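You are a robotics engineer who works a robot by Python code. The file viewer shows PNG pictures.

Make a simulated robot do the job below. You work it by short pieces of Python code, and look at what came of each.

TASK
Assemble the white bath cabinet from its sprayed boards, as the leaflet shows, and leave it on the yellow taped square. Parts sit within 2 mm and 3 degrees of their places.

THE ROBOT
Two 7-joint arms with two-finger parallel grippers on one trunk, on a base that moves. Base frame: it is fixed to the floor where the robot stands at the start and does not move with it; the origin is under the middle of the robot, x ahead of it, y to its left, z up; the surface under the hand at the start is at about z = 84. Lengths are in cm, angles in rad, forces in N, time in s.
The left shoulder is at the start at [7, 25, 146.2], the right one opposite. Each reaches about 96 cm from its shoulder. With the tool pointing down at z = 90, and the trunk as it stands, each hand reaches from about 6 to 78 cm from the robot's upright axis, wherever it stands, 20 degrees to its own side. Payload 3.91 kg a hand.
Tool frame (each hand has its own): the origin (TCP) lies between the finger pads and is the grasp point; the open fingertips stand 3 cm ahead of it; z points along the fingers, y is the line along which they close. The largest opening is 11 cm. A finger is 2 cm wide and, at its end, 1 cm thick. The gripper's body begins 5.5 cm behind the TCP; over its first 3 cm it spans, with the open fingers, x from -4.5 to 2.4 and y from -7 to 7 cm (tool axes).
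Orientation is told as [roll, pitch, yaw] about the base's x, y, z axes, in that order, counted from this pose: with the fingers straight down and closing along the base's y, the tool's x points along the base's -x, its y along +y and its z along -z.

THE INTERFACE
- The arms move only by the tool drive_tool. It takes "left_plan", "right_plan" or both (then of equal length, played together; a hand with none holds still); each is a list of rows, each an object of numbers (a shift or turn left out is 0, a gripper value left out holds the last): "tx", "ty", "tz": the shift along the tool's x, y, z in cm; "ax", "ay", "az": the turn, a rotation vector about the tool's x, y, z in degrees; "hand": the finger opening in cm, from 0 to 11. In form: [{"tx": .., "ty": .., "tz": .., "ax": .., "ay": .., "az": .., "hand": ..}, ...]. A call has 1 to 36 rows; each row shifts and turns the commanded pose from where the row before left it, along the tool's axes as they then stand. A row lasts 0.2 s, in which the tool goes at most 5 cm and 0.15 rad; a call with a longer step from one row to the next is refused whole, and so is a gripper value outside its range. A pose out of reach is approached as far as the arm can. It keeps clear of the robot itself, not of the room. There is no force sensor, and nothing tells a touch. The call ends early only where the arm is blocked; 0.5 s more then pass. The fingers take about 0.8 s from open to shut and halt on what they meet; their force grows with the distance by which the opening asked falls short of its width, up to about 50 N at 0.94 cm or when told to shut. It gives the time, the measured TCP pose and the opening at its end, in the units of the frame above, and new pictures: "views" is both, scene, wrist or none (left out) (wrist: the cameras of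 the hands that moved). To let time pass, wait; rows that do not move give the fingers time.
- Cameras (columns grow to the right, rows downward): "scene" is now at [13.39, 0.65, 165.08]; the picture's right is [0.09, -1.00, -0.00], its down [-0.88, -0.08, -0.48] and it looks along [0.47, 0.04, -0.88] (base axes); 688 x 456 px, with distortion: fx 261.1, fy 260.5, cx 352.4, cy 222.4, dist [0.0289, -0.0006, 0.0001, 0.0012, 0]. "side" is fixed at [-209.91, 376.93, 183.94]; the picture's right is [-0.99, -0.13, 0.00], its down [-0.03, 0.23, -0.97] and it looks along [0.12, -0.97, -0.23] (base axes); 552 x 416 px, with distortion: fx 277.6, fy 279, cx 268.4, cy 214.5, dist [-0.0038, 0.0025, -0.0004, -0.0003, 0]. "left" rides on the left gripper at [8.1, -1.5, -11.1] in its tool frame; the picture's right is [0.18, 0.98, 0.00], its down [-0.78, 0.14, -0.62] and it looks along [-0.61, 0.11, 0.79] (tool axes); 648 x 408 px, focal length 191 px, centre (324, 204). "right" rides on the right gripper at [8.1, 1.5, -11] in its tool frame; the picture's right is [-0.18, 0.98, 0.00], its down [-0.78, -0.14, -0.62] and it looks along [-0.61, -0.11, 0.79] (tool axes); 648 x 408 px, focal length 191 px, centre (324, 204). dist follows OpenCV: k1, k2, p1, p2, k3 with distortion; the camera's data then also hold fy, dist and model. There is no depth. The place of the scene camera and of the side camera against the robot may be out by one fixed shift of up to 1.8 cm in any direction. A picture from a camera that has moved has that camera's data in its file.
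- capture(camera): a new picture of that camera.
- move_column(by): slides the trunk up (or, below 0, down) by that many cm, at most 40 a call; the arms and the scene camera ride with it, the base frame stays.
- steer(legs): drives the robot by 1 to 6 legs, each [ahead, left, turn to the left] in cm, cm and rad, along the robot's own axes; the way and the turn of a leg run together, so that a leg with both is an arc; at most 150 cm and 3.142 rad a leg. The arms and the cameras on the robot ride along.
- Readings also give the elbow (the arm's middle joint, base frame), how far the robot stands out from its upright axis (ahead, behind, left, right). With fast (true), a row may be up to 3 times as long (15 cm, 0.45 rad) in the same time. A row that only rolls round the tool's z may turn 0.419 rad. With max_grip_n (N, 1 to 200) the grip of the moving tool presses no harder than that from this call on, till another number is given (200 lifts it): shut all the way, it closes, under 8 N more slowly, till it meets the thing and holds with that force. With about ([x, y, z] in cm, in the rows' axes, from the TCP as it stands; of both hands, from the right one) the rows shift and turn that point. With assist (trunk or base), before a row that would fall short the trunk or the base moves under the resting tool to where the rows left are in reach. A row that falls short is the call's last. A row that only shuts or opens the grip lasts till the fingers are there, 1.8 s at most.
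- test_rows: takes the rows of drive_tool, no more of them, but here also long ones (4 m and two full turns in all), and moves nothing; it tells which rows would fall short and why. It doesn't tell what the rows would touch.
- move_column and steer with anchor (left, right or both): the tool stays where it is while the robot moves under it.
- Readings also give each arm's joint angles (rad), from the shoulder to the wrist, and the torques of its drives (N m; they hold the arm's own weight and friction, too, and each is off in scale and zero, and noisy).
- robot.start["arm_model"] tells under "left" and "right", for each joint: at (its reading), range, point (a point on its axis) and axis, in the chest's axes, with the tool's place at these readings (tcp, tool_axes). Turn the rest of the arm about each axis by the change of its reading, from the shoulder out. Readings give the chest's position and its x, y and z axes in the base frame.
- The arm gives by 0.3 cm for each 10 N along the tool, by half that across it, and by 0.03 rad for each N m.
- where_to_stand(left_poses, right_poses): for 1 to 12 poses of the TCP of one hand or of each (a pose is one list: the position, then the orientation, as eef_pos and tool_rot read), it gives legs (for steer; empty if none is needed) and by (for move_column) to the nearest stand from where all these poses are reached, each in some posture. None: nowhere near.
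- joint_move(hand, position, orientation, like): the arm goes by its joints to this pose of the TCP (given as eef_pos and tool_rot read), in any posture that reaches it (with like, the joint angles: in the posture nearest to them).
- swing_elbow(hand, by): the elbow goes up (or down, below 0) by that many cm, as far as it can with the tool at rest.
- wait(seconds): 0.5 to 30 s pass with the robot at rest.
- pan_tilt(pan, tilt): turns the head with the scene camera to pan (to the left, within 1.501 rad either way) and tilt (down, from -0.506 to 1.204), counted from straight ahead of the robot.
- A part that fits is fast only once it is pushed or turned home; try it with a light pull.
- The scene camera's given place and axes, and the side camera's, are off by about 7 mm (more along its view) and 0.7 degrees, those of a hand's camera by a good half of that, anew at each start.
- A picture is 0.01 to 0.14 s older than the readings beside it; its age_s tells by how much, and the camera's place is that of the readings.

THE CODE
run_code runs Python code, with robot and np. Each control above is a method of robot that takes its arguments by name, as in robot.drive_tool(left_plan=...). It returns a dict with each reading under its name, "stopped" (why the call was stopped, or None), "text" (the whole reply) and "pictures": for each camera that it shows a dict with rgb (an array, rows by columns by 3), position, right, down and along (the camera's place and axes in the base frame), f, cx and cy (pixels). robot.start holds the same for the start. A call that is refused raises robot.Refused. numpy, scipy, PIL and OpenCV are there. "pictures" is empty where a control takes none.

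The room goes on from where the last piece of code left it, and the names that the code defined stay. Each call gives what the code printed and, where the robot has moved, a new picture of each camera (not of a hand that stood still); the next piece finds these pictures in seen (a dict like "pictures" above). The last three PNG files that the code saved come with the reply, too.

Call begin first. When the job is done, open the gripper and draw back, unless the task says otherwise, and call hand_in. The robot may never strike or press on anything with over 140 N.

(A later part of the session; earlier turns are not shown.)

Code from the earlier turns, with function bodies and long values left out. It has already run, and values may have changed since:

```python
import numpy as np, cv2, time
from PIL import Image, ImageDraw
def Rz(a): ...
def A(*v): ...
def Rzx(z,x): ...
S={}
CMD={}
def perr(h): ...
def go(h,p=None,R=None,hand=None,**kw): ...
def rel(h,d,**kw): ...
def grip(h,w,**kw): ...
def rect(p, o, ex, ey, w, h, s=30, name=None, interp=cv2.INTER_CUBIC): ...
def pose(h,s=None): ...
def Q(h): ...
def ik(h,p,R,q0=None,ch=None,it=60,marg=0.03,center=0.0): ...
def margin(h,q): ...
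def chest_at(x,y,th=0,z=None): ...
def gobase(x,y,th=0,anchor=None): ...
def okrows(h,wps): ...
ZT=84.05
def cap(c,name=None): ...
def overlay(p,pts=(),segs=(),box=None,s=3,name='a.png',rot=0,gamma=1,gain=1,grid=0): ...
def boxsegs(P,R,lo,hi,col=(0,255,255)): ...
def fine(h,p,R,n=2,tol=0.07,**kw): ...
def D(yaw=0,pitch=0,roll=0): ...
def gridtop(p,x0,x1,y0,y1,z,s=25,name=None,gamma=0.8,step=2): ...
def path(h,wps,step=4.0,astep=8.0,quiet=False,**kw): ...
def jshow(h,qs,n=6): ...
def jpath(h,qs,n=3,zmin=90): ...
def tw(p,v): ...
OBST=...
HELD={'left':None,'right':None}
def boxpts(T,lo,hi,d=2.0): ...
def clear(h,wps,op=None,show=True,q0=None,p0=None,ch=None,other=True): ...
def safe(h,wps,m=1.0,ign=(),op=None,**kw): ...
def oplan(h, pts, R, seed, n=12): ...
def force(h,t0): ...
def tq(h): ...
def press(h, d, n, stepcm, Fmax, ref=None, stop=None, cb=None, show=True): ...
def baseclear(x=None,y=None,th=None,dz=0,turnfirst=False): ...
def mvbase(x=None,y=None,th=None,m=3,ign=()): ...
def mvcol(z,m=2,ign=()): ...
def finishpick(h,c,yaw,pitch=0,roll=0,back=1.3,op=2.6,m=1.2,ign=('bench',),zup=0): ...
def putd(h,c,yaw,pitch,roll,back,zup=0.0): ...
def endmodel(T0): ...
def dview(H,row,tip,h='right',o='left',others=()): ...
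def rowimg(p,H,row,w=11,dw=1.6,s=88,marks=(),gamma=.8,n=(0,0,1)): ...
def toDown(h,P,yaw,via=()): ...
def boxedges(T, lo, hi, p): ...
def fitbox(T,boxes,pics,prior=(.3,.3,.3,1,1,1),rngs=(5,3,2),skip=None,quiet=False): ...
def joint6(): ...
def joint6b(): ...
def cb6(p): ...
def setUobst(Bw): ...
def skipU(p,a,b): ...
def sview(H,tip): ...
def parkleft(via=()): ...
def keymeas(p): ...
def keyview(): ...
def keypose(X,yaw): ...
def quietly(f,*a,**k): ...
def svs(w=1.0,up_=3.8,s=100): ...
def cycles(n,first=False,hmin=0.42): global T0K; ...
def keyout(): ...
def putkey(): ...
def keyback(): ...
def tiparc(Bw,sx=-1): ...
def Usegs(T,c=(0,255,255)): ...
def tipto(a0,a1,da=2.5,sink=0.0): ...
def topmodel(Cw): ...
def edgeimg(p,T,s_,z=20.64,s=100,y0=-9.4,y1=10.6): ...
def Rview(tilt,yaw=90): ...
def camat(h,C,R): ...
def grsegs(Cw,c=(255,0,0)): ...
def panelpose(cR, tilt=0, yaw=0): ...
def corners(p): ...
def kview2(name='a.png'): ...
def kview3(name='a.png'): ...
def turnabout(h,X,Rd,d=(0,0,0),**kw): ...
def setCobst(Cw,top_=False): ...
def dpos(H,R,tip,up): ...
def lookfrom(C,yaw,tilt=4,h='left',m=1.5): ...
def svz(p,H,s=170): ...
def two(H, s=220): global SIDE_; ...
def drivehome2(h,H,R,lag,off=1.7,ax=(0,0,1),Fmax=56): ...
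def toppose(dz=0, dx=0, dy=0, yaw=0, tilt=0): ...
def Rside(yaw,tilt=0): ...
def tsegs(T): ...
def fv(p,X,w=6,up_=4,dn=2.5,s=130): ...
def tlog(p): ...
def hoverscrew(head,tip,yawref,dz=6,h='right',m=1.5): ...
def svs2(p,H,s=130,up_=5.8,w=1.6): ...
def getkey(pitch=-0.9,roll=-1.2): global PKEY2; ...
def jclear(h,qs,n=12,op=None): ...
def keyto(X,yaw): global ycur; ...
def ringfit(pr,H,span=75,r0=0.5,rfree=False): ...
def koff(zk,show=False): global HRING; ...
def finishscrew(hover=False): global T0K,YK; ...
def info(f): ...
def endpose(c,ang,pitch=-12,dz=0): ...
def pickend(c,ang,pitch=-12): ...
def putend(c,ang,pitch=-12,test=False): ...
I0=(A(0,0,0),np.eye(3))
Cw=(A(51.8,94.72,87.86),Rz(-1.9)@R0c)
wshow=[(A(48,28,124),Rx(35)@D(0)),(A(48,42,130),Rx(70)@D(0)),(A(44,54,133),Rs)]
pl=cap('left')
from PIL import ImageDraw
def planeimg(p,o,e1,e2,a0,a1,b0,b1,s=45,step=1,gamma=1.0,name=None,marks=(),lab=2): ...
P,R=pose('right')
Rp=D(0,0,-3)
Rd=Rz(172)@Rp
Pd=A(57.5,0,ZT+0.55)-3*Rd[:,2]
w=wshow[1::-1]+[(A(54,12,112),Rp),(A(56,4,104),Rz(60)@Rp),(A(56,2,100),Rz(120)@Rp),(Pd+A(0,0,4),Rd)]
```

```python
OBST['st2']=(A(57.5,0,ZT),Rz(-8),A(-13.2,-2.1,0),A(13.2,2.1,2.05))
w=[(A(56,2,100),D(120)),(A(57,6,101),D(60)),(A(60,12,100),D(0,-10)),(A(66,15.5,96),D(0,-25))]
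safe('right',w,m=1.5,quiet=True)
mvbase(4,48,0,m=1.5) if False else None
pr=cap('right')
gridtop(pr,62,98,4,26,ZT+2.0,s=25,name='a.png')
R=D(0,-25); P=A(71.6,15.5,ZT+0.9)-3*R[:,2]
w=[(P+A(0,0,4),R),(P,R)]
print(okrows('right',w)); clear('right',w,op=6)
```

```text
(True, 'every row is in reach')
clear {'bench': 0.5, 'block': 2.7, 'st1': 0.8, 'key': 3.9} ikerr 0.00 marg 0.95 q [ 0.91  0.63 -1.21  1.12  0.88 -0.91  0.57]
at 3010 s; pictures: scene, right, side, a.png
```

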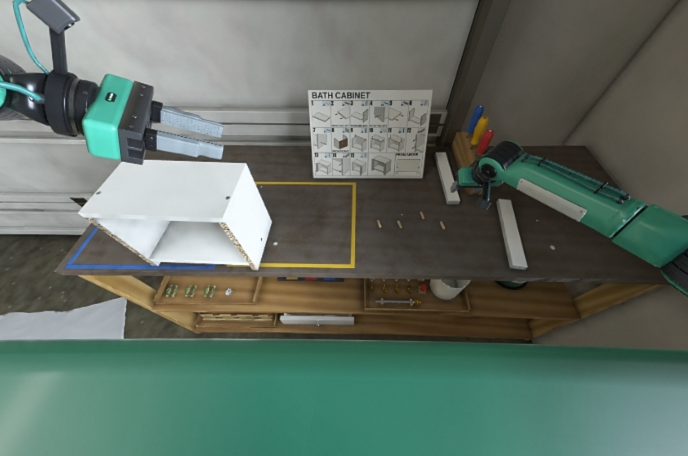

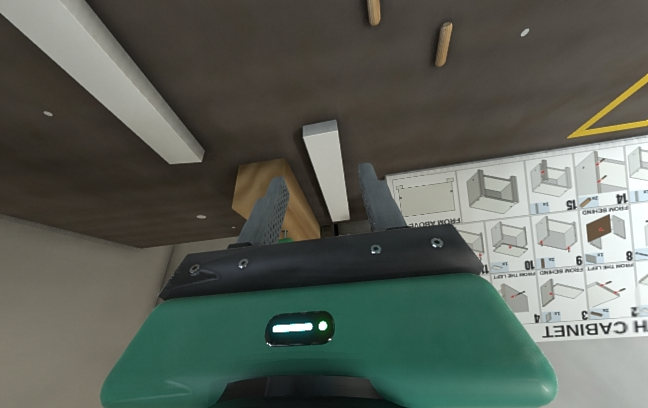

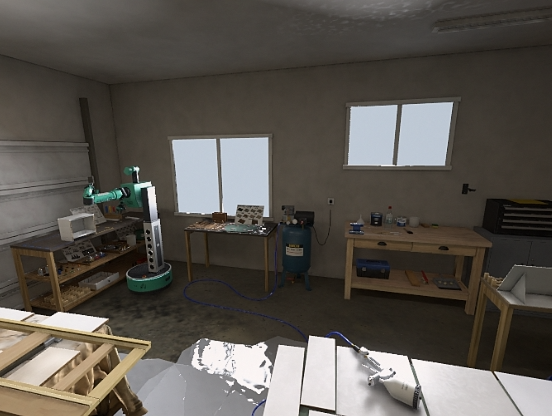

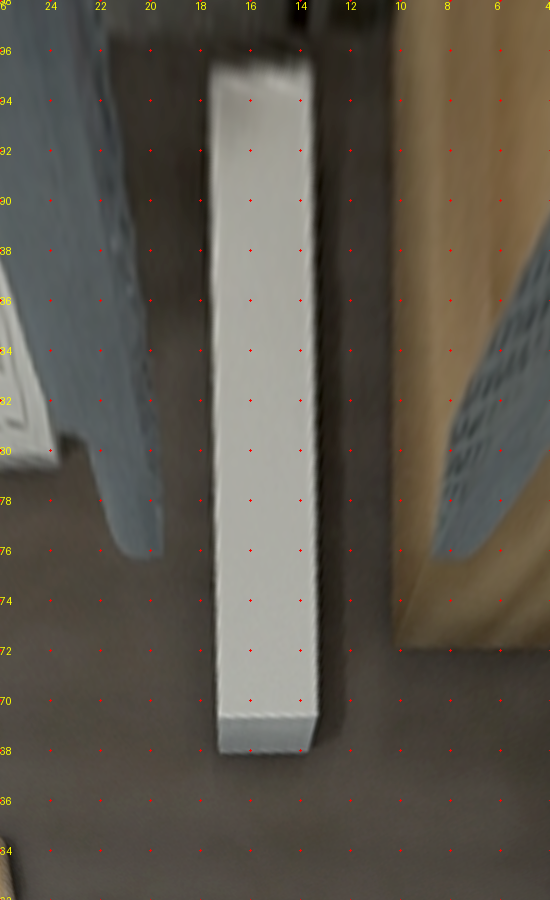

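```python
R=D(0.5,-25); P=A(72,15.37,ZT+0.85)-3*R[:,2]
safe('right',[(P+A(0,0,4),R)],m=1.5,ign=('st1',),op=6,quiet=True)
go('right',P,R,step=0.8,quiet=True); print(perr('right'))
grip('right',0,max_grip_n=50)
path('right',[(P+A(0,0,0.4),R),(P+A(-24.5,-0.3,0.4),R)],step=2.0,quiet=True)
path('right',[(P+A(-24.5,-3.5,0.4),R),(P+A(-24.5,-3.5,0.03),R)],step=1.0,quiet=True)
grip('right',4.6); grip('right',6.0)
rel('right',(0,0,8),quiet=True)
OBST['st1']=(A(58,11.6,ZT),Rz(0.5),A(-13.2,-2.1,0),A(13.2,2.1,2.05))
safe('right',[(A(60,11.6,103),D(0))],m=1.5,quiet=True)
pr=cap('right')
gridtop(pr,42,76,-6,26,ZT+2.0,s=25,name='a.png');
```

```text
(array([-0.06, -0.1 ,  0.35]), array([ 0.26, -0.15, -0.24]))
right opening 3.93
right opening 4.65
right opening 6.0
at 3024 s; pictures: scene, right, side, a.png
```

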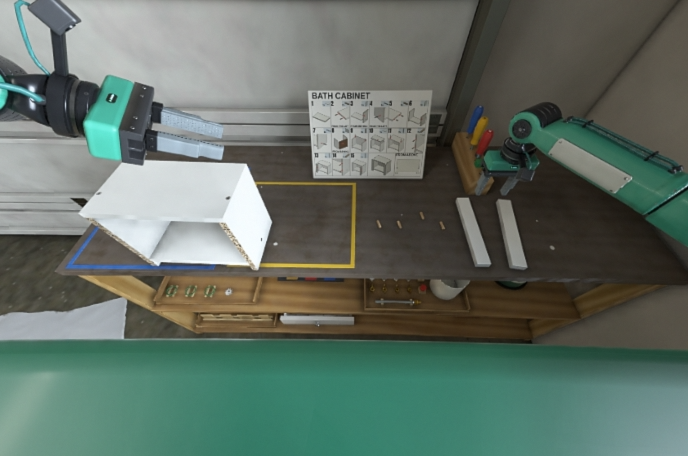

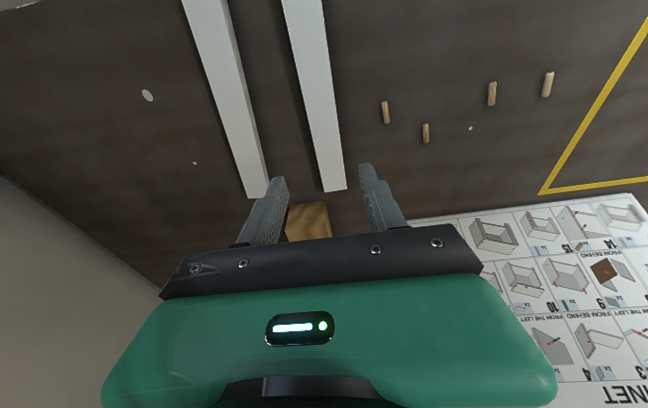

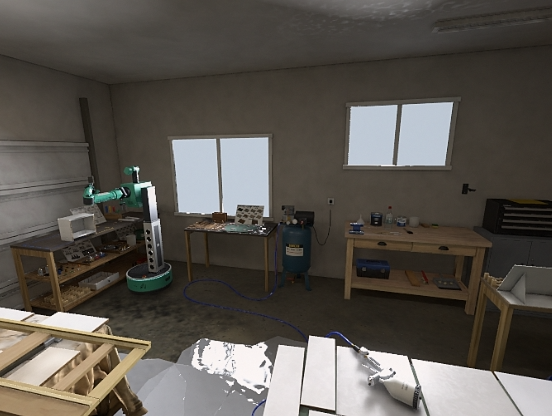

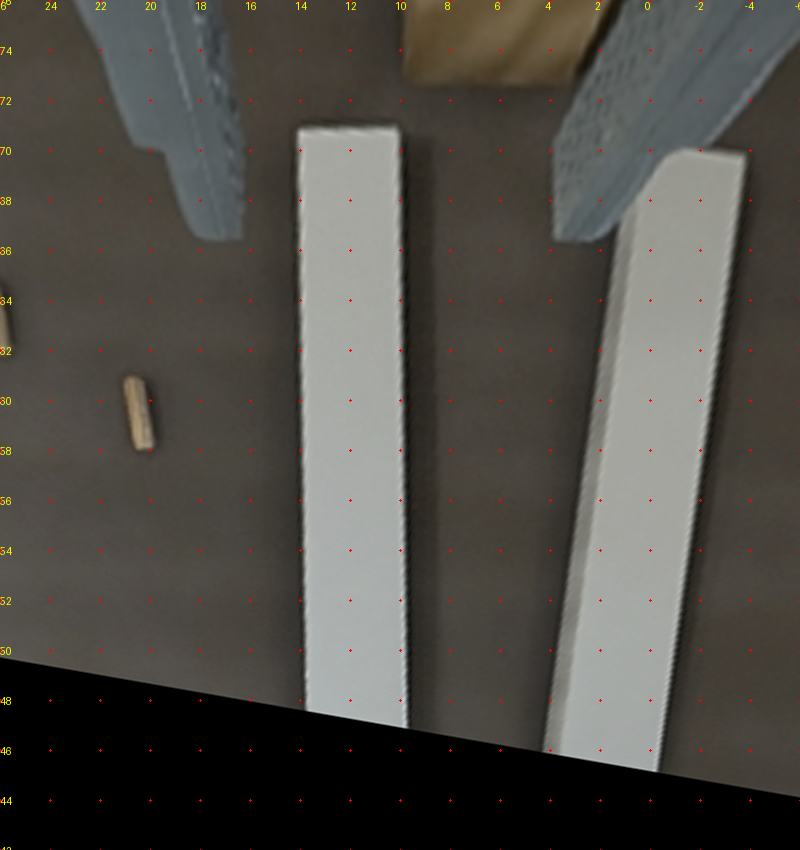

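```python
def pickstile(c,yaw,key,h='right',zt=0.45):
    R=D(yaw); P=A(c[0],c[1],ZT+zt+3)
    safe(h,[(P+A(0,0,4),R,6.0)],m=1.5,ign=(key,),op=6,quiet=True)
    fine(h,P+A(0,0,2.2),R)
    go(h,P,R,step=0.7,quiet=True); fine(h,P,R)
    grip(h,0,max_grip_n=200)
    Pm,Rm=pose(h)
    rel(h,(0,0,1.5),step=0.7,quiet=True); rel(h,(0,0,5),quiet=True)
    OBST.pop(key,None); HELD[h]=boxpts(I0,A(-13,-2,1.45),A(13,2,3.5))
    return Pm,Rm
PS1=pickstile((57.9,11.9),0.8,'st1')
safe('right',[(A(54,16,110),D(0))]+wshow,m=2,quiet=True)
pl=cap('left'); P,R=pose('right')
planeimg(pl,P+R[:,2]*3.45,R[:,0],R[:,1],-15,15,-4,4,name='a.png');
```

```text
right fine [57.87 12.03 89.75] e [-0.03  0.13  0.05] [-0.17  0.08 -0.13]
right fine [57.97 11.87 87.62] e [ 0.07 -0.03  0.12] [ 0.1  -0.02  0.1 ]
right opening 3.95
at 3037 s; pictures: scene, right, side, a.png
```

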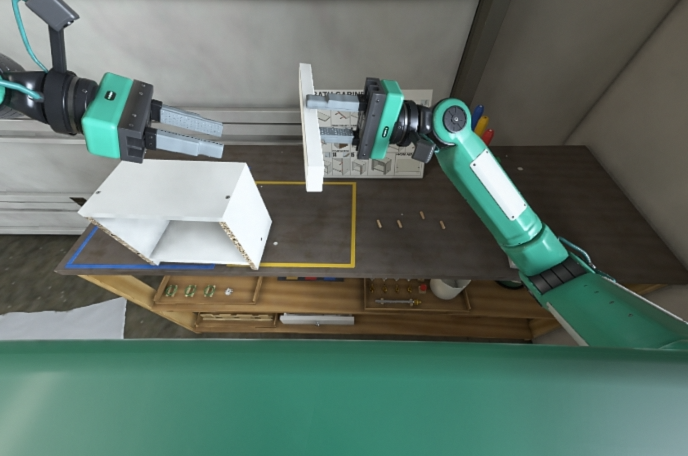

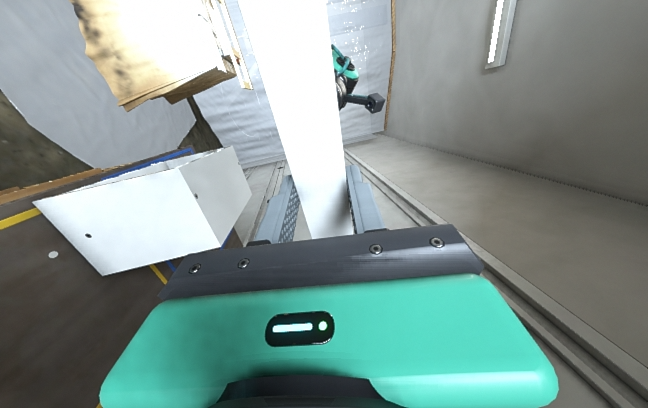

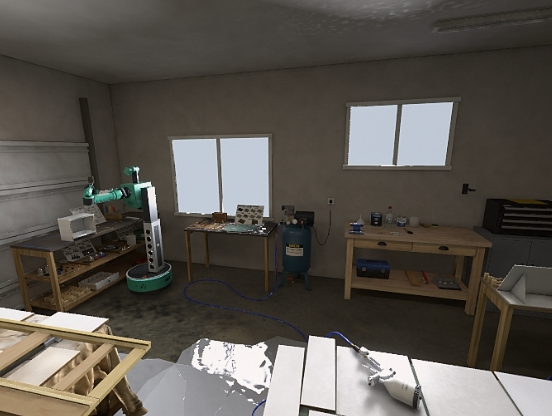

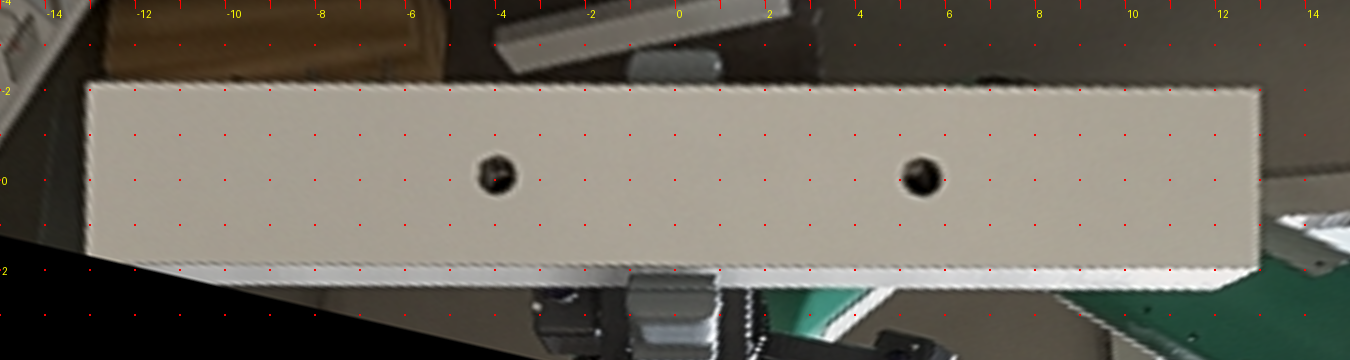

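```python
Pd,Rd=PS1
safe('right',wshow[1::-1]+[(A(54,16,110),D(0)),(Pd+A(0,0,4),Rd)],m=1.5,quiet=True)
fine('right',Pd+A(0,0,0.9),Rd)
press('right',(0,0,-1),6,0.25,6)
grip('right',4.6); grip('right',6.0); HELD['right']=None
rel('right',(0,0,8),quiet=True)
OBST['st1']=(A(57.9,11.9,ZT),Rz(0.8),A(-13.2,-2.1,0),A(13.2,2.1,2.05))
safe('right',[(A(52,20,122),D(0))],m=1.5,quiet=True)
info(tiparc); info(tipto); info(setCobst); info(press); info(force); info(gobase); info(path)
```

```text
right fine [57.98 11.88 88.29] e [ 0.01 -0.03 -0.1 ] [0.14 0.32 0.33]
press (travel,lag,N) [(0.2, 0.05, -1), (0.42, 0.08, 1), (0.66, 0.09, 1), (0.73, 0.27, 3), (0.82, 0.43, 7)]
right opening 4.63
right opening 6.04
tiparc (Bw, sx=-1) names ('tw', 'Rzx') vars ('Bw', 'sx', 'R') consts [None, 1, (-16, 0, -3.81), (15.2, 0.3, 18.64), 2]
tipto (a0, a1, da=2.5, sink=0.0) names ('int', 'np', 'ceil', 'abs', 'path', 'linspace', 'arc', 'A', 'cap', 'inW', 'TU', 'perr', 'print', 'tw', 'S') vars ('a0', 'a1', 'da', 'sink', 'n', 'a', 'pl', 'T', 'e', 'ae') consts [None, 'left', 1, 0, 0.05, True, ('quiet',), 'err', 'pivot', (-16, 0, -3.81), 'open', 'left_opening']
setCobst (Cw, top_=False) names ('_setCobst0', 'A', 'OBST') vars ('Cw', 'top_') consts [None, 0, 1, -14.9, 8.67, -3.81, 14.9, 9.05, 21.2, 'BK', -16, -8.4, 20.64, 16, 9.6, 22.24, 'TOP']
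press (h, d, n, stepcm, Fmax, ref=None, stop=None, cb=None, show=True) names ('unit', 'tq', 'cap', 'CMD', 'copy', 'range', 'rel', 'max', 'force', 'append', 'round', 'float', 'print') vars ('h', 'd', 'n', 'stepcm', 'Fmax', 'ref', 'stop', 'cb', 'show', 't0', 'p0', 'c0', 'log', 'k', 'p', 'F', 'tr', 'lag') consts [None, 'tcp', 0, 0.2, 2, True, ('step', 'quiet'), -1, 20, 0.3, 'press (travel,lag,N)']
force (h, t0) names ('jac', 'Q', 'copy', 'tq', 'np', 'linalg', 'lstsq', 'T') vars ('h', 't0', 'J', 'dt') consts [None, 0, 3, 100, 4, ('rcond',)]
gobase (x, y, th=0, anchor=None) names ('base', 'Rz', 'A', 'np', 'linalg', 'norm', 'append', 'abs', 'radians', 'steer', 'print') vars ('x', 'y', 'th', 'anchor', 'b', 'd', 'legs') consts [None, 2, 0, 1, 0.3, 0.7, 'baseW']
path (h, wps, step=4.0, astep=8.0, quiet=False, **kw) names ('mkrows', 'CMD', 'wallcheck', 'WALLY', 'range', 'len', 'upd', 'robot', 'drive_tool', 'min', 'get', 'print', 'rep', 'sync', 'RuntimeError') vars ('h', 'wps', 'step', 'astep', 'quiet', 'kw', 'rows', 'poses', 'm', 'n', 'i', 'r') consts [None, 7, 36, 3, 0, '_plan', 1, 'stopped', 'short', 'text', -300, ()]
at 3051 s; pictures: scene, right, side
```

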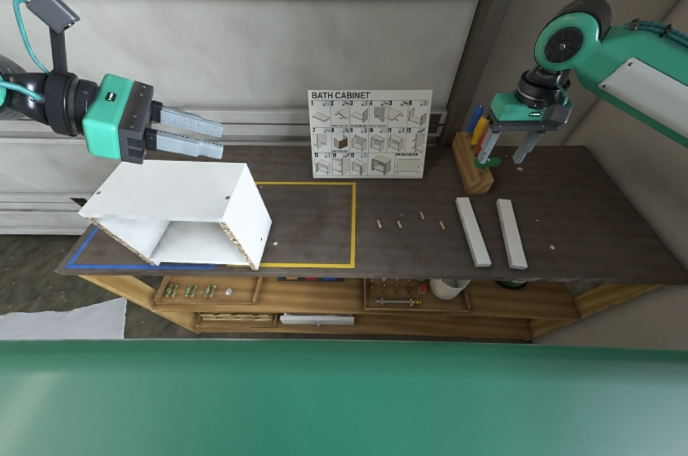

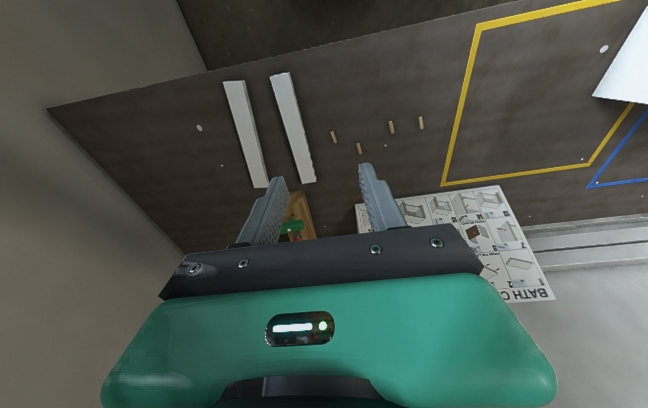

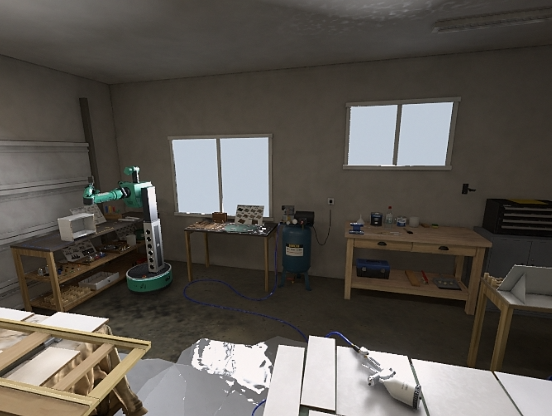

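```python
from scipy.spatial.transform import Rotation as Rot
def cabT(C,th):
    piv=tw(C,A(0,9.6,-3.81)) if False else C[0]+C[1]@A(0,9.6,-3.81)
    M=Rot.from_rotvec(-C[1][:,0]*np.radians(th)).as_matrix()
    return piv+M@(C[0]-piv),M@C[1]
def gpose(C,th,sgn,depth=1.5,X=0.0):
    P,R=cabT(C,th)
    return P+R@A(X,-8.4+depth,21.29),Rzx(R[:,1],sgn*R[:,0])
for sgn in (1,-1):
    print('sgn',sgn,gpose(Cw,0,sgn)[1].round(1).tolist())
    for by in (75,85,95):
      for cz in (132,140):
        ch0=chest_at(-14,by,0,cz); ch1=chest_at(9,by,0,cz)
        P,R=gpose(Cw,90,sgn)
        best_=None
        for j7 in (-2.2,-0.8,0.8,2.2):
            q,e=ik('left',P,R,q0=np.array([1.2,0.5,-1.2,1.0,1.4,-1.4,j7])*np.array([1,1,1,1,1,1,1]),ch=ch1,center=0.2,it=80)
            if e<0.1 and (best_ is None or margin('left',q)>margin('left',best_)): best_=q
        if best_ is None: print(by,cz,'none'); continue
        q=best_; qs=[q]; mg=9; em_=0
        for th in np.arange(85,-1,-5):
            chs=[ch1] if th>40 else ([ch1,chest_at(-3,by,0,cz),ch0] if th==40 else [ch0])
            for ch in chs:
                q,e=ik('left',*gpose(Cw,th,sgn),q0=q,ch=ch,center=0.1); qs.append(q); mg=min(mg,margin('left',q)); em_=max(em_,e)
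        print(by,cz,'mg %.2f e %.2f'%(mg,em_),qs[-1].round(1),qs[10].round(1),qs[0].round(1),'jump %.2f'%np.abs(np.diff(qs,axis=0)).max())
print(Q('left').round(2)); print([ (j['range']) for j in robot.start['arm_model']['left']['joints']] if 'joints' in robot.start['arm_model']['left'] else robot.start['arm_model']['left'].keys())
```

```text
sgn 1 [[-0.0, 0.0, 1.0], [-1.0, -0.0, -0.0], [0.0, -1.0, 0.0]]
Traceback (most recent call last):
  File "code355", line 18, in <module>
    if e<0.1 and (best_ is None or margin('left',q)>margin('left',best_)): best_=q
                                   ^^^^^^^^^^^^^^^^^^^^^^^^^^^^^^^^^^^^^
ValueError: The truth value of an array with more than one element is ambiguous. Use a.any() or a.all()
at 3051 s; pictures: none, as the robot has not moved
```

```python
mgn=lambda h,q: float(np.min(margin(h,q)))
for sgn in (1,-1):
    print('sgn',sgn,gpose(Cw,0,sgn)[1].round(1).tolist())
    for by in (75,85,95):
      for cz in (132,140):
        ch0=chest_at(-14,by,0,cz); ch1=chest_at(9,by,0,cz)
        P,R=gpose(Cw,90,sgn)
        best_=None
        for j7 in (-2.2,-0.8,0.8,2.2):
            q,e=ik('left',P,R,q0=np.array([1.2,0.5,-1.2,1.0,1.4,-1.4,j7]),ch=ch1,center=0.2,it=80)
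            if e<0.1 and (best_ is None or mgn('left',q)>mgn('left',best_)): best_=q
        if best_ is None: print(by,cz,'none'); continue
        q=best_; qs=[q]; mg=9; em_=0
        for th in np.arange(85,-1,-5):
            chs=[ch1] if th>40 else ([ch1,chest_at(-3,by,0,cz),ch0] if th==40 else [ch0])
            for ch in chs:
                q,e=ik('left',*gpose(Cw,th,sgn),q0=q,ch=ch,center=0.1); qs.append(q); mg=min(mg,mgn('left',q)); em_=max(em_,e)
        print(by,cz,'mg %.2f e %.2f'%(mg,em_),qs[-1].round(1),qs[10].round(1),qs[0].round(1),'jump %.2f'%np.abs(np.diff(qs,axis=0)).max())
print(Q('left').round(2)); print(str(robot.start['arm_model']['left'])[:900])
```

```text
sgn 1 [[-0.0, 0.0, 1.0], [-1.0, -0.0, -0.0], [0.0, -1.0, 0.0]]
75 132 mg 0.22 e 0.00 [-0.   0.1 -0.2  2.1 -0.3 -0.6  1.8] [ 0.4  0.4 -0.4  2.3  0.2 -1.7  2.1] [ 1.3  0.3 -1.4  0.8  1.4 -1.5  2.1] jump 0.39
75 140 mg 0.28 e 0.00 [-0.1 -0.  -0.1  2.  -0.3 -0.3  1.8] [ 0.2  0.2 -0.3  2.2 -0.  -1.5  1.9] [ 1.2  0.2 -1.3  0.7  1.2 -1.4  2. ] jump 0.39
85 132 mg 0.16 e 0.00 [ 0.  -0.  -0.4  2.1 -0.7 -0.6  2.1] [ 0.4  0.  -0.5  2.2 -0.2 -1.8  2. ] [ 1.3  0.1 -1.4  0.7  1.3 -1.5  2.1] jump 0.39
85 140 mg 0.26 e 0.00 [-0.1 -0.1 -0.3  1.9 -0.8 -0.3  2.1] [ 0.2  0.  -0.5  2.2 -0.2 -1.6  1.9] [ 1.2  0.  -1.3  0.5  1.2 -1.4  2. ] jump 0.39
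95 132 mg 0.14 e 0.00 [ 0.1 -0.1 -0.6  1.9 -1.  -0.8  2.4] [ 0.5 -0.2 -0.7  2.1 -0.4 -1.8  2. ] [ 1.3 -0.2 -1.3  0.4  1.2 -1.5  2.1] jump 0.39
95 140 none
sgn -1 [[0.0, -0.0, 1.0], [1.0, 0.0, -0.0], [0.0, 1.0, 0.0]]
75 132 mg 0.22 e 0.00 [ 0.5  0.8 -1.   2.1 -0.7 -1.  -0.1] [ 1.3  0.9 -1.5  2.3  0.5 -1.4 -0.2] [ 1.3  0.3 -1.5  0.8  1.4 -1.5 -1.1] jump 0.39
75 140 mg 0.28 e 0.00 [ 0.3  0.7 -0.9  2.  -0.9 -0.9 -0. ] [ 1.   0.9 -1.3  2.2  0.3 -1.4 -0.2] [ 1.2  0.2 -1.4  0.7  1.3 -1.4 -1.2] jump 0.39
85 132 mg 0.30 e 0.00 [ 0.5  0.5 -1.   2.1 -0.7 -1.1 -0.3] [ 1.5  0.6 -1.7  2.2  0.6 -1.5  0. ] [ 1.4  0.1 -1.5  0.7  1.4 -1.5 -1. ] jump 0.39
85 140 mg 0.36 e 0.00 [ 0.3  0.5 -1.   1.9 -0.9 -1.  -0.2] [ 1.1  0.6 -1.5  2.2  0.3 -1.5 -0.1] [ 1.2  0.  -1.4  0.5  1.2 -1.4 -1.1] jump 0.39
95 132 mg 0.39 e 0.00 [ 0.5  0.2 -1.1  1.9 -0.8 -1.2 -0.4] [ 1.6  0.3 -1.8  2.1  0.6 -1.6  0.2] [ 1.4 -0.2 -1.4  0.4  1.3 -1.5 -1.1] jump 0.39
95 140 none
[ 1.08  1.45 -0.83  2.29 -0.94  0.86 -0.57]
{'at': [1.01159, 0.5243, -0.91961, 1.48754, 1.04528, -1.83574, 0.73234], 'range': [[-1.15192, 2.96706], [-0.40143, 2.56563], [-2.56563, 2.56563], [0.03491, 2.51327], [-2.86234, 2.86234], [-2.00713, 2.00713], [-3.00197, 3.00197]], 'point': [[6.43, 17.47, 0.06], [6.43, 25.03, 0.05], [15.25, 31.03, -5.42], [37.17, 43.67, -17.59], [47.01, 37.15, -15.4], [65.04, 20.94, -8.7], [65.08, 20.93, -14.2]], 'axis': [[0.0, -1.0, 0.0002], [0.5271, 0.0002, 0.8498], [-0.7357, -0.5005, 0.4564], [-0.1614, -0.5249, -0.8357], [-0.7167, 0.6445, -0.2664], [-0.6679, -0.7443, -0.0039], [-0.0061, 0.0003, 1.0]], 'slides': [False, False, False, False, False, False, False], 'tcp': [65.16, 20.93, -27.7], 'tool_axes': [[-1.0, -0.0011, -0.0061], [-0.0011, 1.0, -0.0003], [0.0061, -0.0003, -1.0]]}
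at 3051 s; pictures: none, as the robot has not moved
```

```python
mvbase(-16,80,0,m=1.5)
print(pose('right')[0].round(1),pose('left')[0].round(1),S['chest position'])
G,RG=gpose(Cw,0,-1)
Pp=G-RG[:,2]*8
w=oplan('left',[A(33,102,122),Pp],RG,[0.4,0.6,-1,2,-0.8,-1,-0.1])
print(okrows('left',w)); clear('left',w,op=4.2)
```

```text
baseW [-16.25  79.96   0.48]
[ 40.2  52.2 121.7] [ 28.1 104.2 133.2] [-4.9, 81.42, 135.95]
(True, 'every row is in reach')
clear {'TOP': 3.6} ikerr 0.00 marg 0.10 q [-0.26 -0.3  -0.11  2.17  0.04 -0.36 -1.92]
at 3054 s; pictures: scene, right, left, side
```

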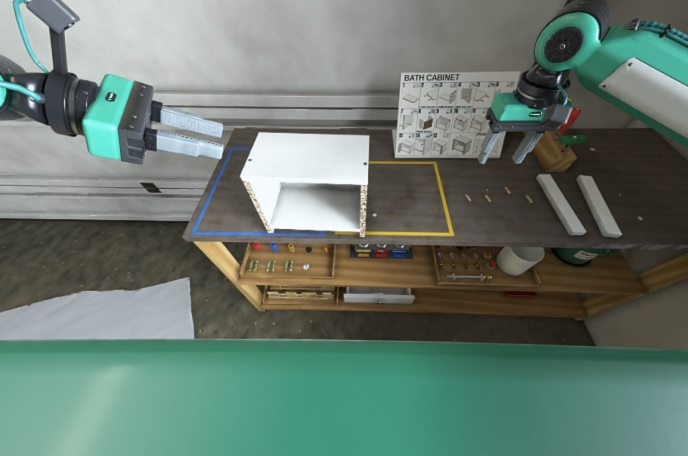

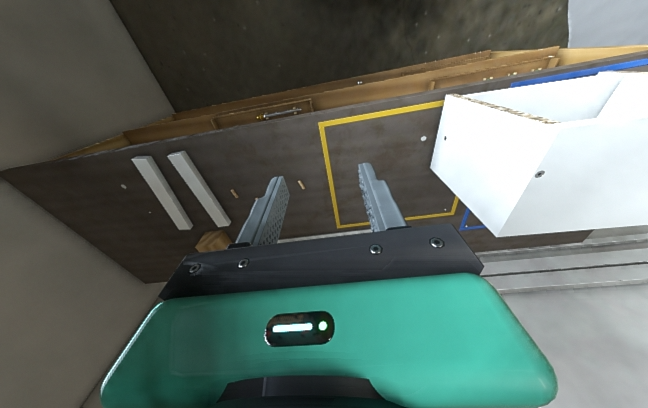

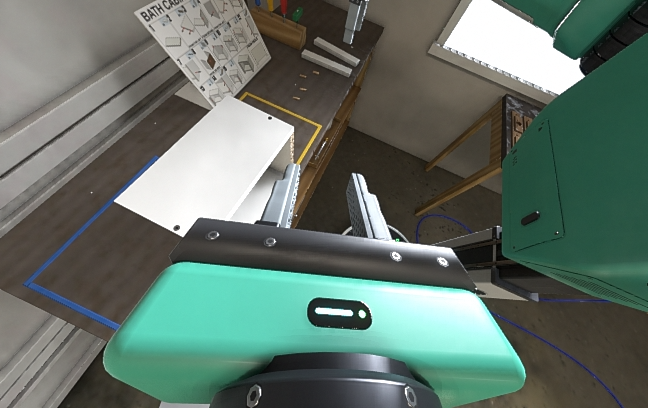

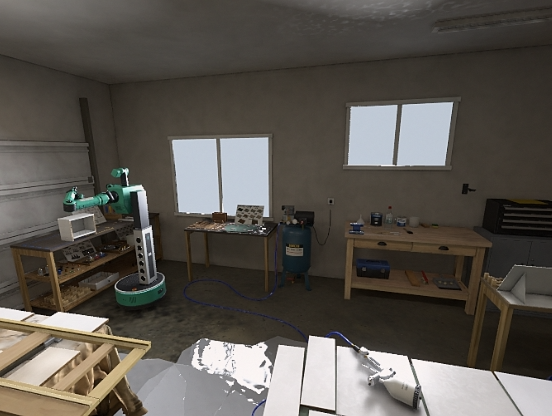

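```python
q,e=ik('left',Pp-RG[:,2]*1.5,RG,q0=np.array([0.4,0.7,-1,2.1,-0.8,-1,-0.1]))
print(q.round(2),e); jshow('left',[q]); jclear('left',[q],op=4.2)
```

```text
[ 0.3   0.69 -1.04  2.2  -0.9  -1.14 -0.15] 2.2909591906435957e-08
[ 31.16  99.41 132.07] z [ 0.34 -0.91 -0.24] x [ 0.26 -0.15  0.95] minz 128.0 elb [ -0. 144. 130.] wr [ 25. 117. 137.]
[ 34.4   96.26 130.16] z [ 0.46 -0.89  0.  ] x [0.36 0.19 0.91] minz 123.7 elb [  3. 142. 126.] wr [ 26. 113. 130.]
[ 37.02  94.66 127.06] z [ 0.62 -0.77  0.17] x [0.42 0.51 0.75] minz 118.2 elb [  4. 140. 121.] wr [ 25. 109. 124.]
[ 38.52  94.3  122.4 ] z [ 0.79 -0.56  0.23] x [0.4  0.77 0.5 ] minz 112.4 elb [  4. 137. 116.] wr [ 23. 105. 118.]
[ 38.2   94.69 116.24] z [ 0.94 -0.31  0.17] x [0.27 0.94 0.23] minz 107.6 elb [  3. 133. 110.] wr [ 20. 101. 113.]
[ 35.41  95.26 109.15] z [ 1.   -0.03 -0.  ] x [0.03 1.   0.  ] minz 102.1 elb [  1. 129. 106.] wr [ 16.  96. 109.]
{'TOP': 2.8}
at 3054 s; pictures: none, as the robot has not moved
```

```python
mvbase(-22,80,0,m=1.5)
jpath('left',[q],n=4)
mvbase(-16,80,0,m=1.5)
safe('left',[(Pp,RG,4.2)],m=1.5,op=4.2,quiet=True); fine('left',Pp,RG)
pl=cap('left')
def cabsegs(C,col=(0,255,255)):
    return boxsegs(C[0],C[1],A(-16,-8.4,20.49),A(16,9.6,22.09),col)+boxsegs(C[0],C[1],A(-16,-8.4,-3.81),A(-14.4,9.6,20.49),col)+boxsegs(C[0],C[1],A(14.4,-8.4,-3.81),A(16,9.6,20.49),col)
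overlay(pl,segs=cabsegs(Cw),s=2,name='a.png');
```

```text
baseW [-22.25  79.96   0.54]
left pos [ 29.62  95.19 109.14] err [0. 0. 0.] aerr [0. 0. 0.] open 4.18 q [ 0.38  0.73 -1.15  2.21 -0.9  -1.2  -0.1 ] elb [ -3. 131. 107.]
baseW [-15.71  79.93   0.77]
left fine [ 36.92  95.3  109.16] e [0.01 0.08 0.01] [ 0.13 -0.08  0.26]
at 3066 s; pictures: scene, right, left, side, a.png
```

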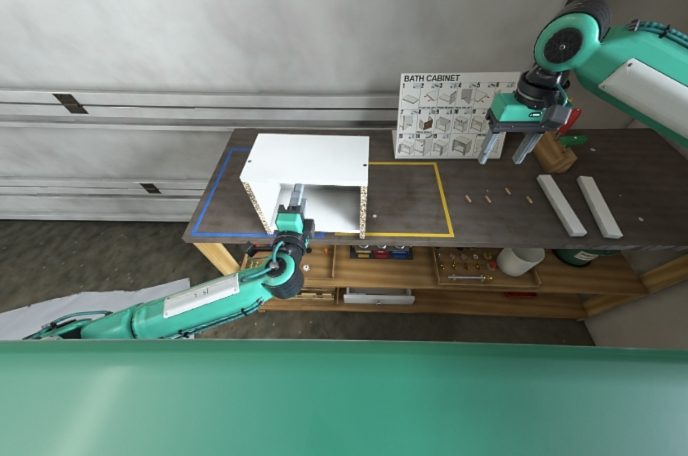

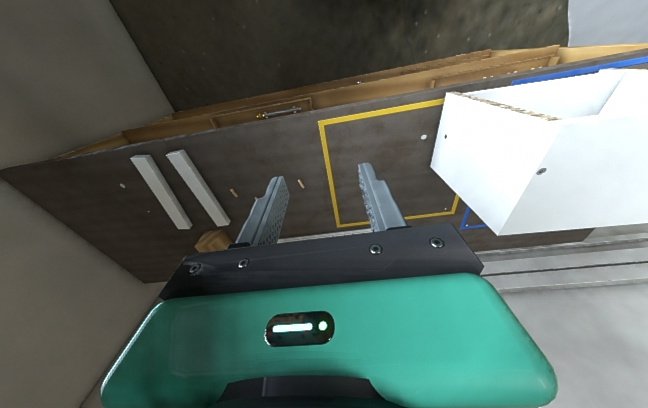

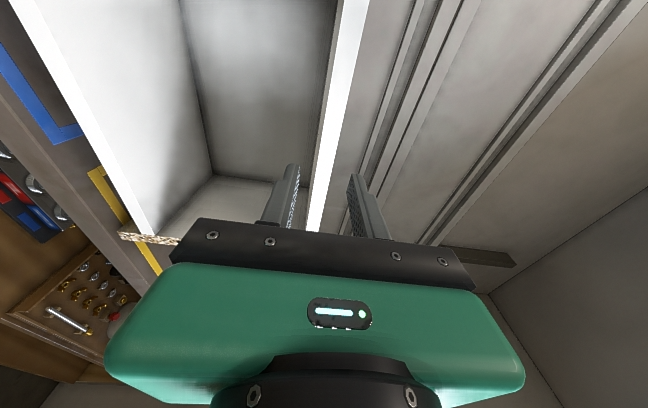

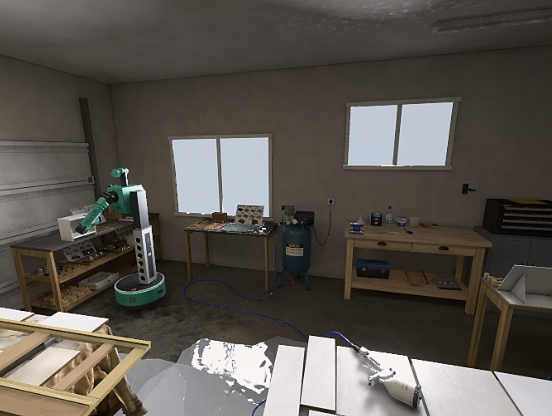

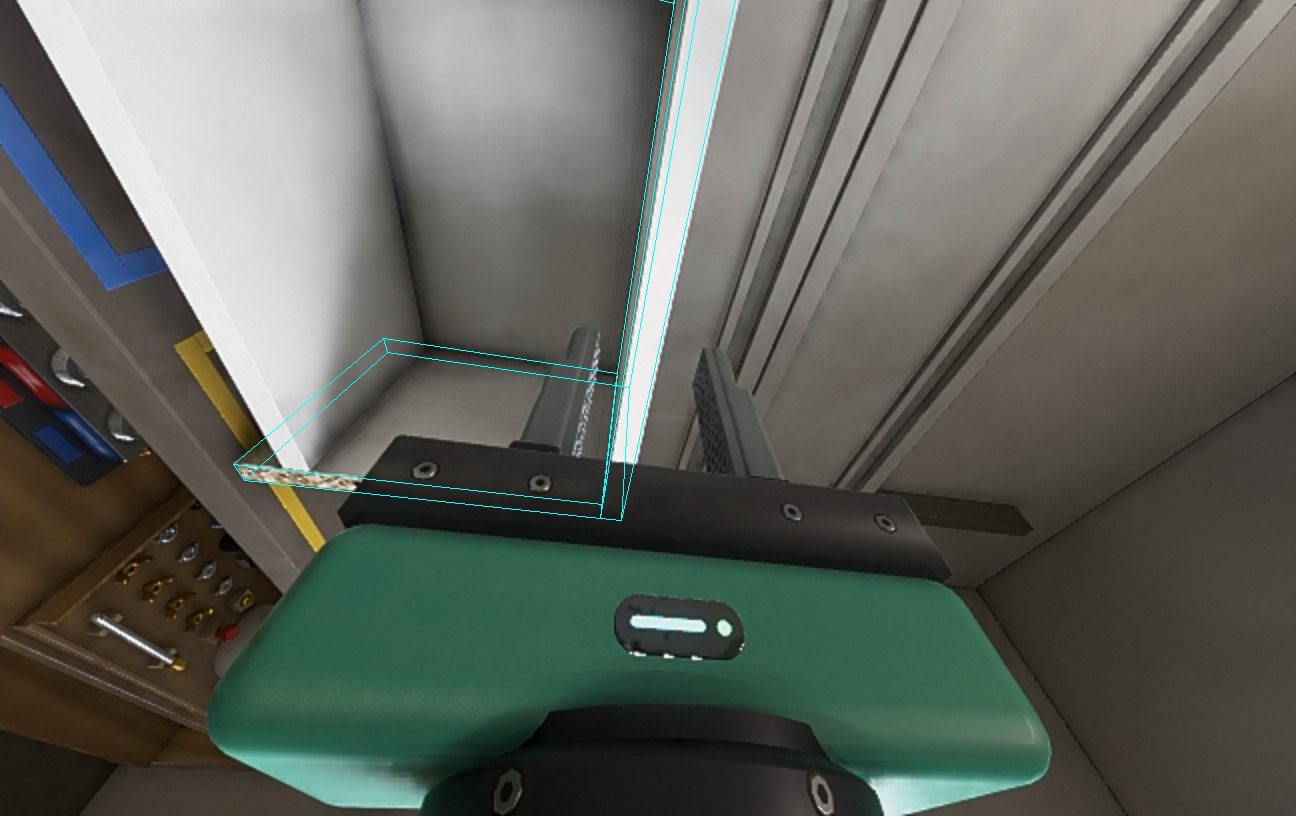

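```python
go('left',G,RG,step=2,quiet=True); fine('left',G,RG)
grip('left',0,max_grip_n=200)
p=cap('left'); Pm,Rm=p['tcp'] if isinstance(p['tcp'],tuple) else pose('left')
print(np.round(Pm,2),S['left_opening'])
CMD0=(CMD['left'][0].copy(),CMD['left'][1].copy())
PIV=Cw[0]+Cw[1]@A(0,9.6,-3.81); AXT=-Cw[1][:,0]
TC=(Rm.T@(Cw[0]-Pm),Rm.T@Cw[1])   # cabinet in tool frame
t00=tq('left')
def arcc(th,sink=0.0):
    M=Rot.from_rotvec(AXT*np.radians(th)).as_matrix()
    return PIV+M@(CMD0[0]-PIV)-A(0,0,sink),M@CMD0[1]
def cabnow(h='left'):
    P,R=pose(h); return P+R@TC[0],R@TC[1]
def tip2(a0,a1,da=2.0,sink=0.0,h='left'):
    n=int(np.ceil(abs(a1-a0)/da))
    path(h,[arcc(a,sink) for a in np.linspace(a0,a1,n+1)[1:]],quiet=True)
    C=cabnow(h); e,ae=perr(h)
    print('th',a1,'err',e.round(2),ae.round(2),'pivots',(C[0]+C[1]@A(-15,9.6,-3.81)).round(2),(C[0]+C[1]@A(15,9.6,-3.81)).round(2),'open',S[h+'_opening'],'q',Q(h).round(2))
tip2(0,12,1.5)
pr=cap('right'); overlay(pr,segs=cabsegs(cabnow()),box=(380,40,648,280),s=4,name='a.png');
```

```text
left fine [ 44.83  94.98 109.15] e [-0.07  0.03  0.  ] [-0.32  0.02 -0.26]
left opening 1.57
[ 44.91  94.94 109.26] 1.57
th 12 err [-0.16  0.04 -0.01] [-0.18 -0.26 -0.15] pivots [ 61.79 109.53  84.02] [60.81 79.55 83.92] open 1.57 q [ 0.7   0.62 -1.06  1.97 -0.34 -1.11 -0.3 ]
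at 3072 s; pictures: scene, left, side, a.png
```

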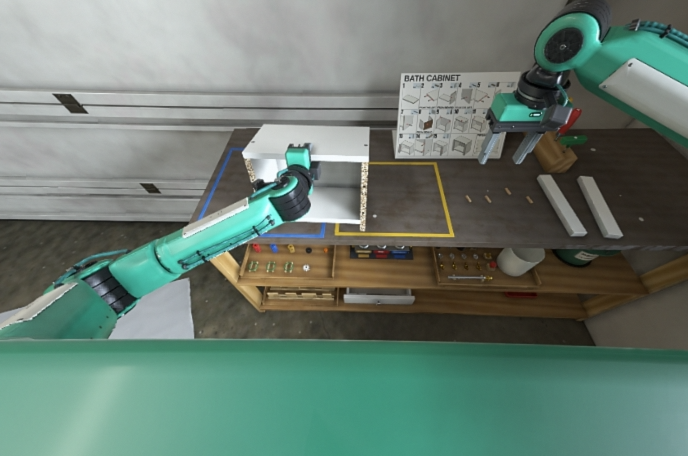

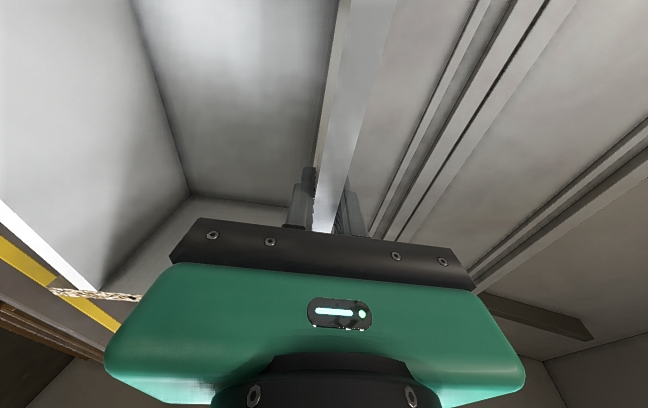

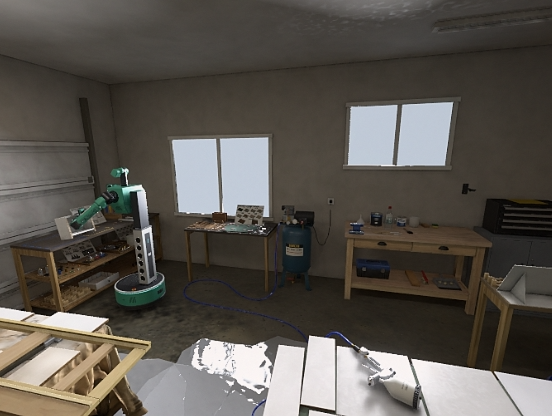

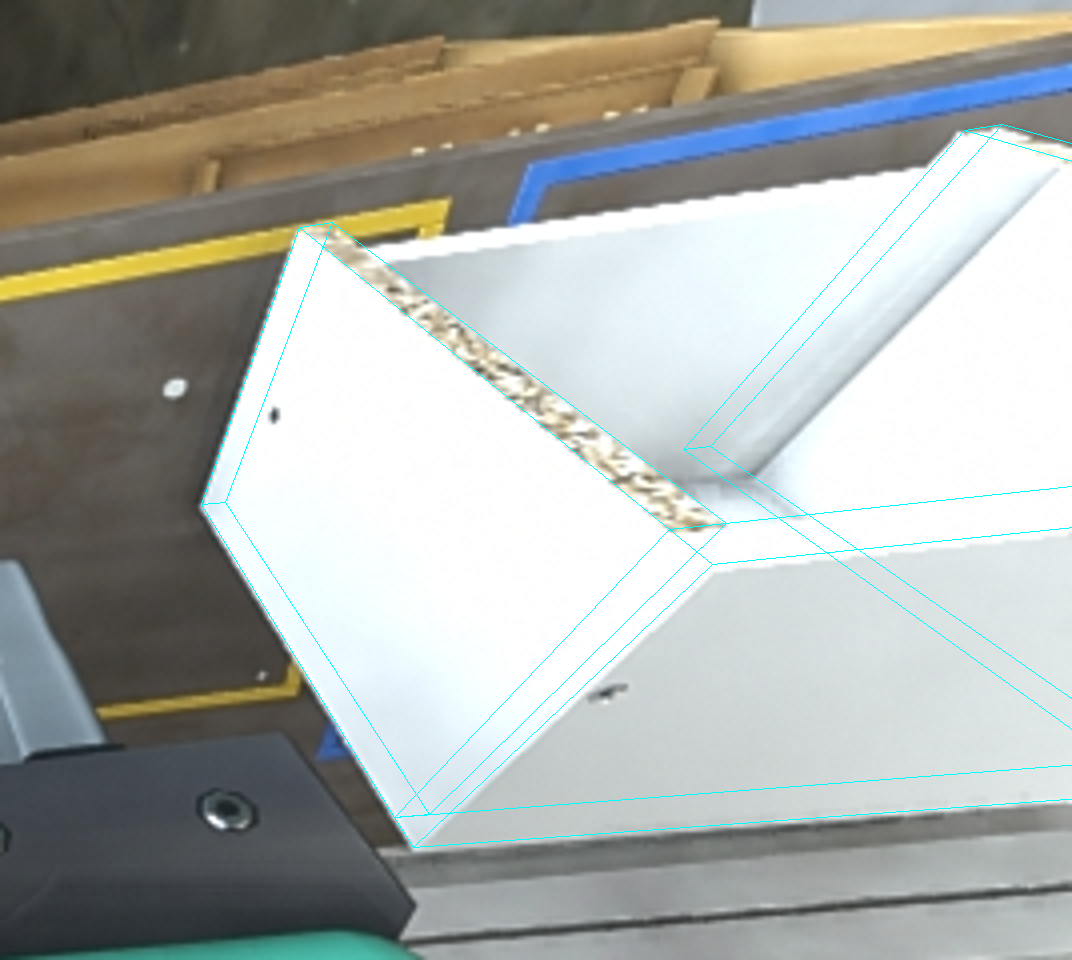

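```python
tip2(12,24); tip2(24,36)
print(baseclear(9,80,0))
Pb=pose('left')
gobase(-3,80,0,anchor='left')
print((pose('left')[0]-Pb[0]).round(2),Q('left').round(2),CMD['left'][0].round(2),arcc(36)[0].round(2))
pr=cap('right'); overlay(pr,segs=cabsegs(cabnow()),box=(380,0,648,240),s=4,name='a.png');
```

```text
th 24 err [-0.26 -0.12 -0.03] [-0.18 -0.29 -0.09] pivots [ 61.69 109.39  84.  ] [60.7  79.4  83.88] open 1.57 q [ 0.87  0.56 -1.03  1.82  0.03 -1.15 -0.48]
th 36 err [-0.13 -0.1   0.04] [-0.24 -0.19 -0.15] pivots [ 61.79 109.39  84.04] [60.72 79.41 83.96] open 1.57 q [ 1.01  0.46 -1.02  1.56  0.34 -1.17 -0.66]
{'l:bench': 26.042720850240386, 'l:wall': 99, 'l:rear': 11.195210457711013, 'l:block': 82.75199050530271, 'l:tools': 81.92372886651152, 'l:leaf': 25.087947523912998, 'l:leaf2': 27.55897811640357, 'l:B': 22.557406627304943, 'l:SL': 4.803323562315185, 'l:SR': 10.673786478011454, 'l:BK': 2.9593031332917015, 'l:TOP': 1.7969081615470344, 'l:key': 79.87473602084822, 'l:st2': 90.6835885525399, 'l:st1': 80.00463175512104, 'r:bench': 34.74503752075516, 'r:wall': 62.07382522682187, 'r:rear': 32.40613072581377, 'r:block': 46.41264000722965, 'r:tools': 44.91575646343966, 'r:leaf': 28.03913869580095, 'r:leaf2': 30.266190385637355, 'r:B': 38.35226671449326, 'r:SL': 53.46288570963548, 'r:SR': 24.36424332736775, 'r:BK': 25.16104829820219, 'r:TOP': 23.73251425468375, 'r:key': 41.84571562359703, 'r:st2': 42.29731658751505, 'r:st1': 39.10899859715237}
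baseW [-3.79 80.34 -0.26]
[ 0.04 -0.    0.  ] [ 0.89  0.62 -1.03  1.98  0.27 -1.39 -0.51] [ 62.71  94.25 114.09] [ 62.8   94.36 114.05]
at 3079 s; pictures: scene, right, left, side, a.png
```

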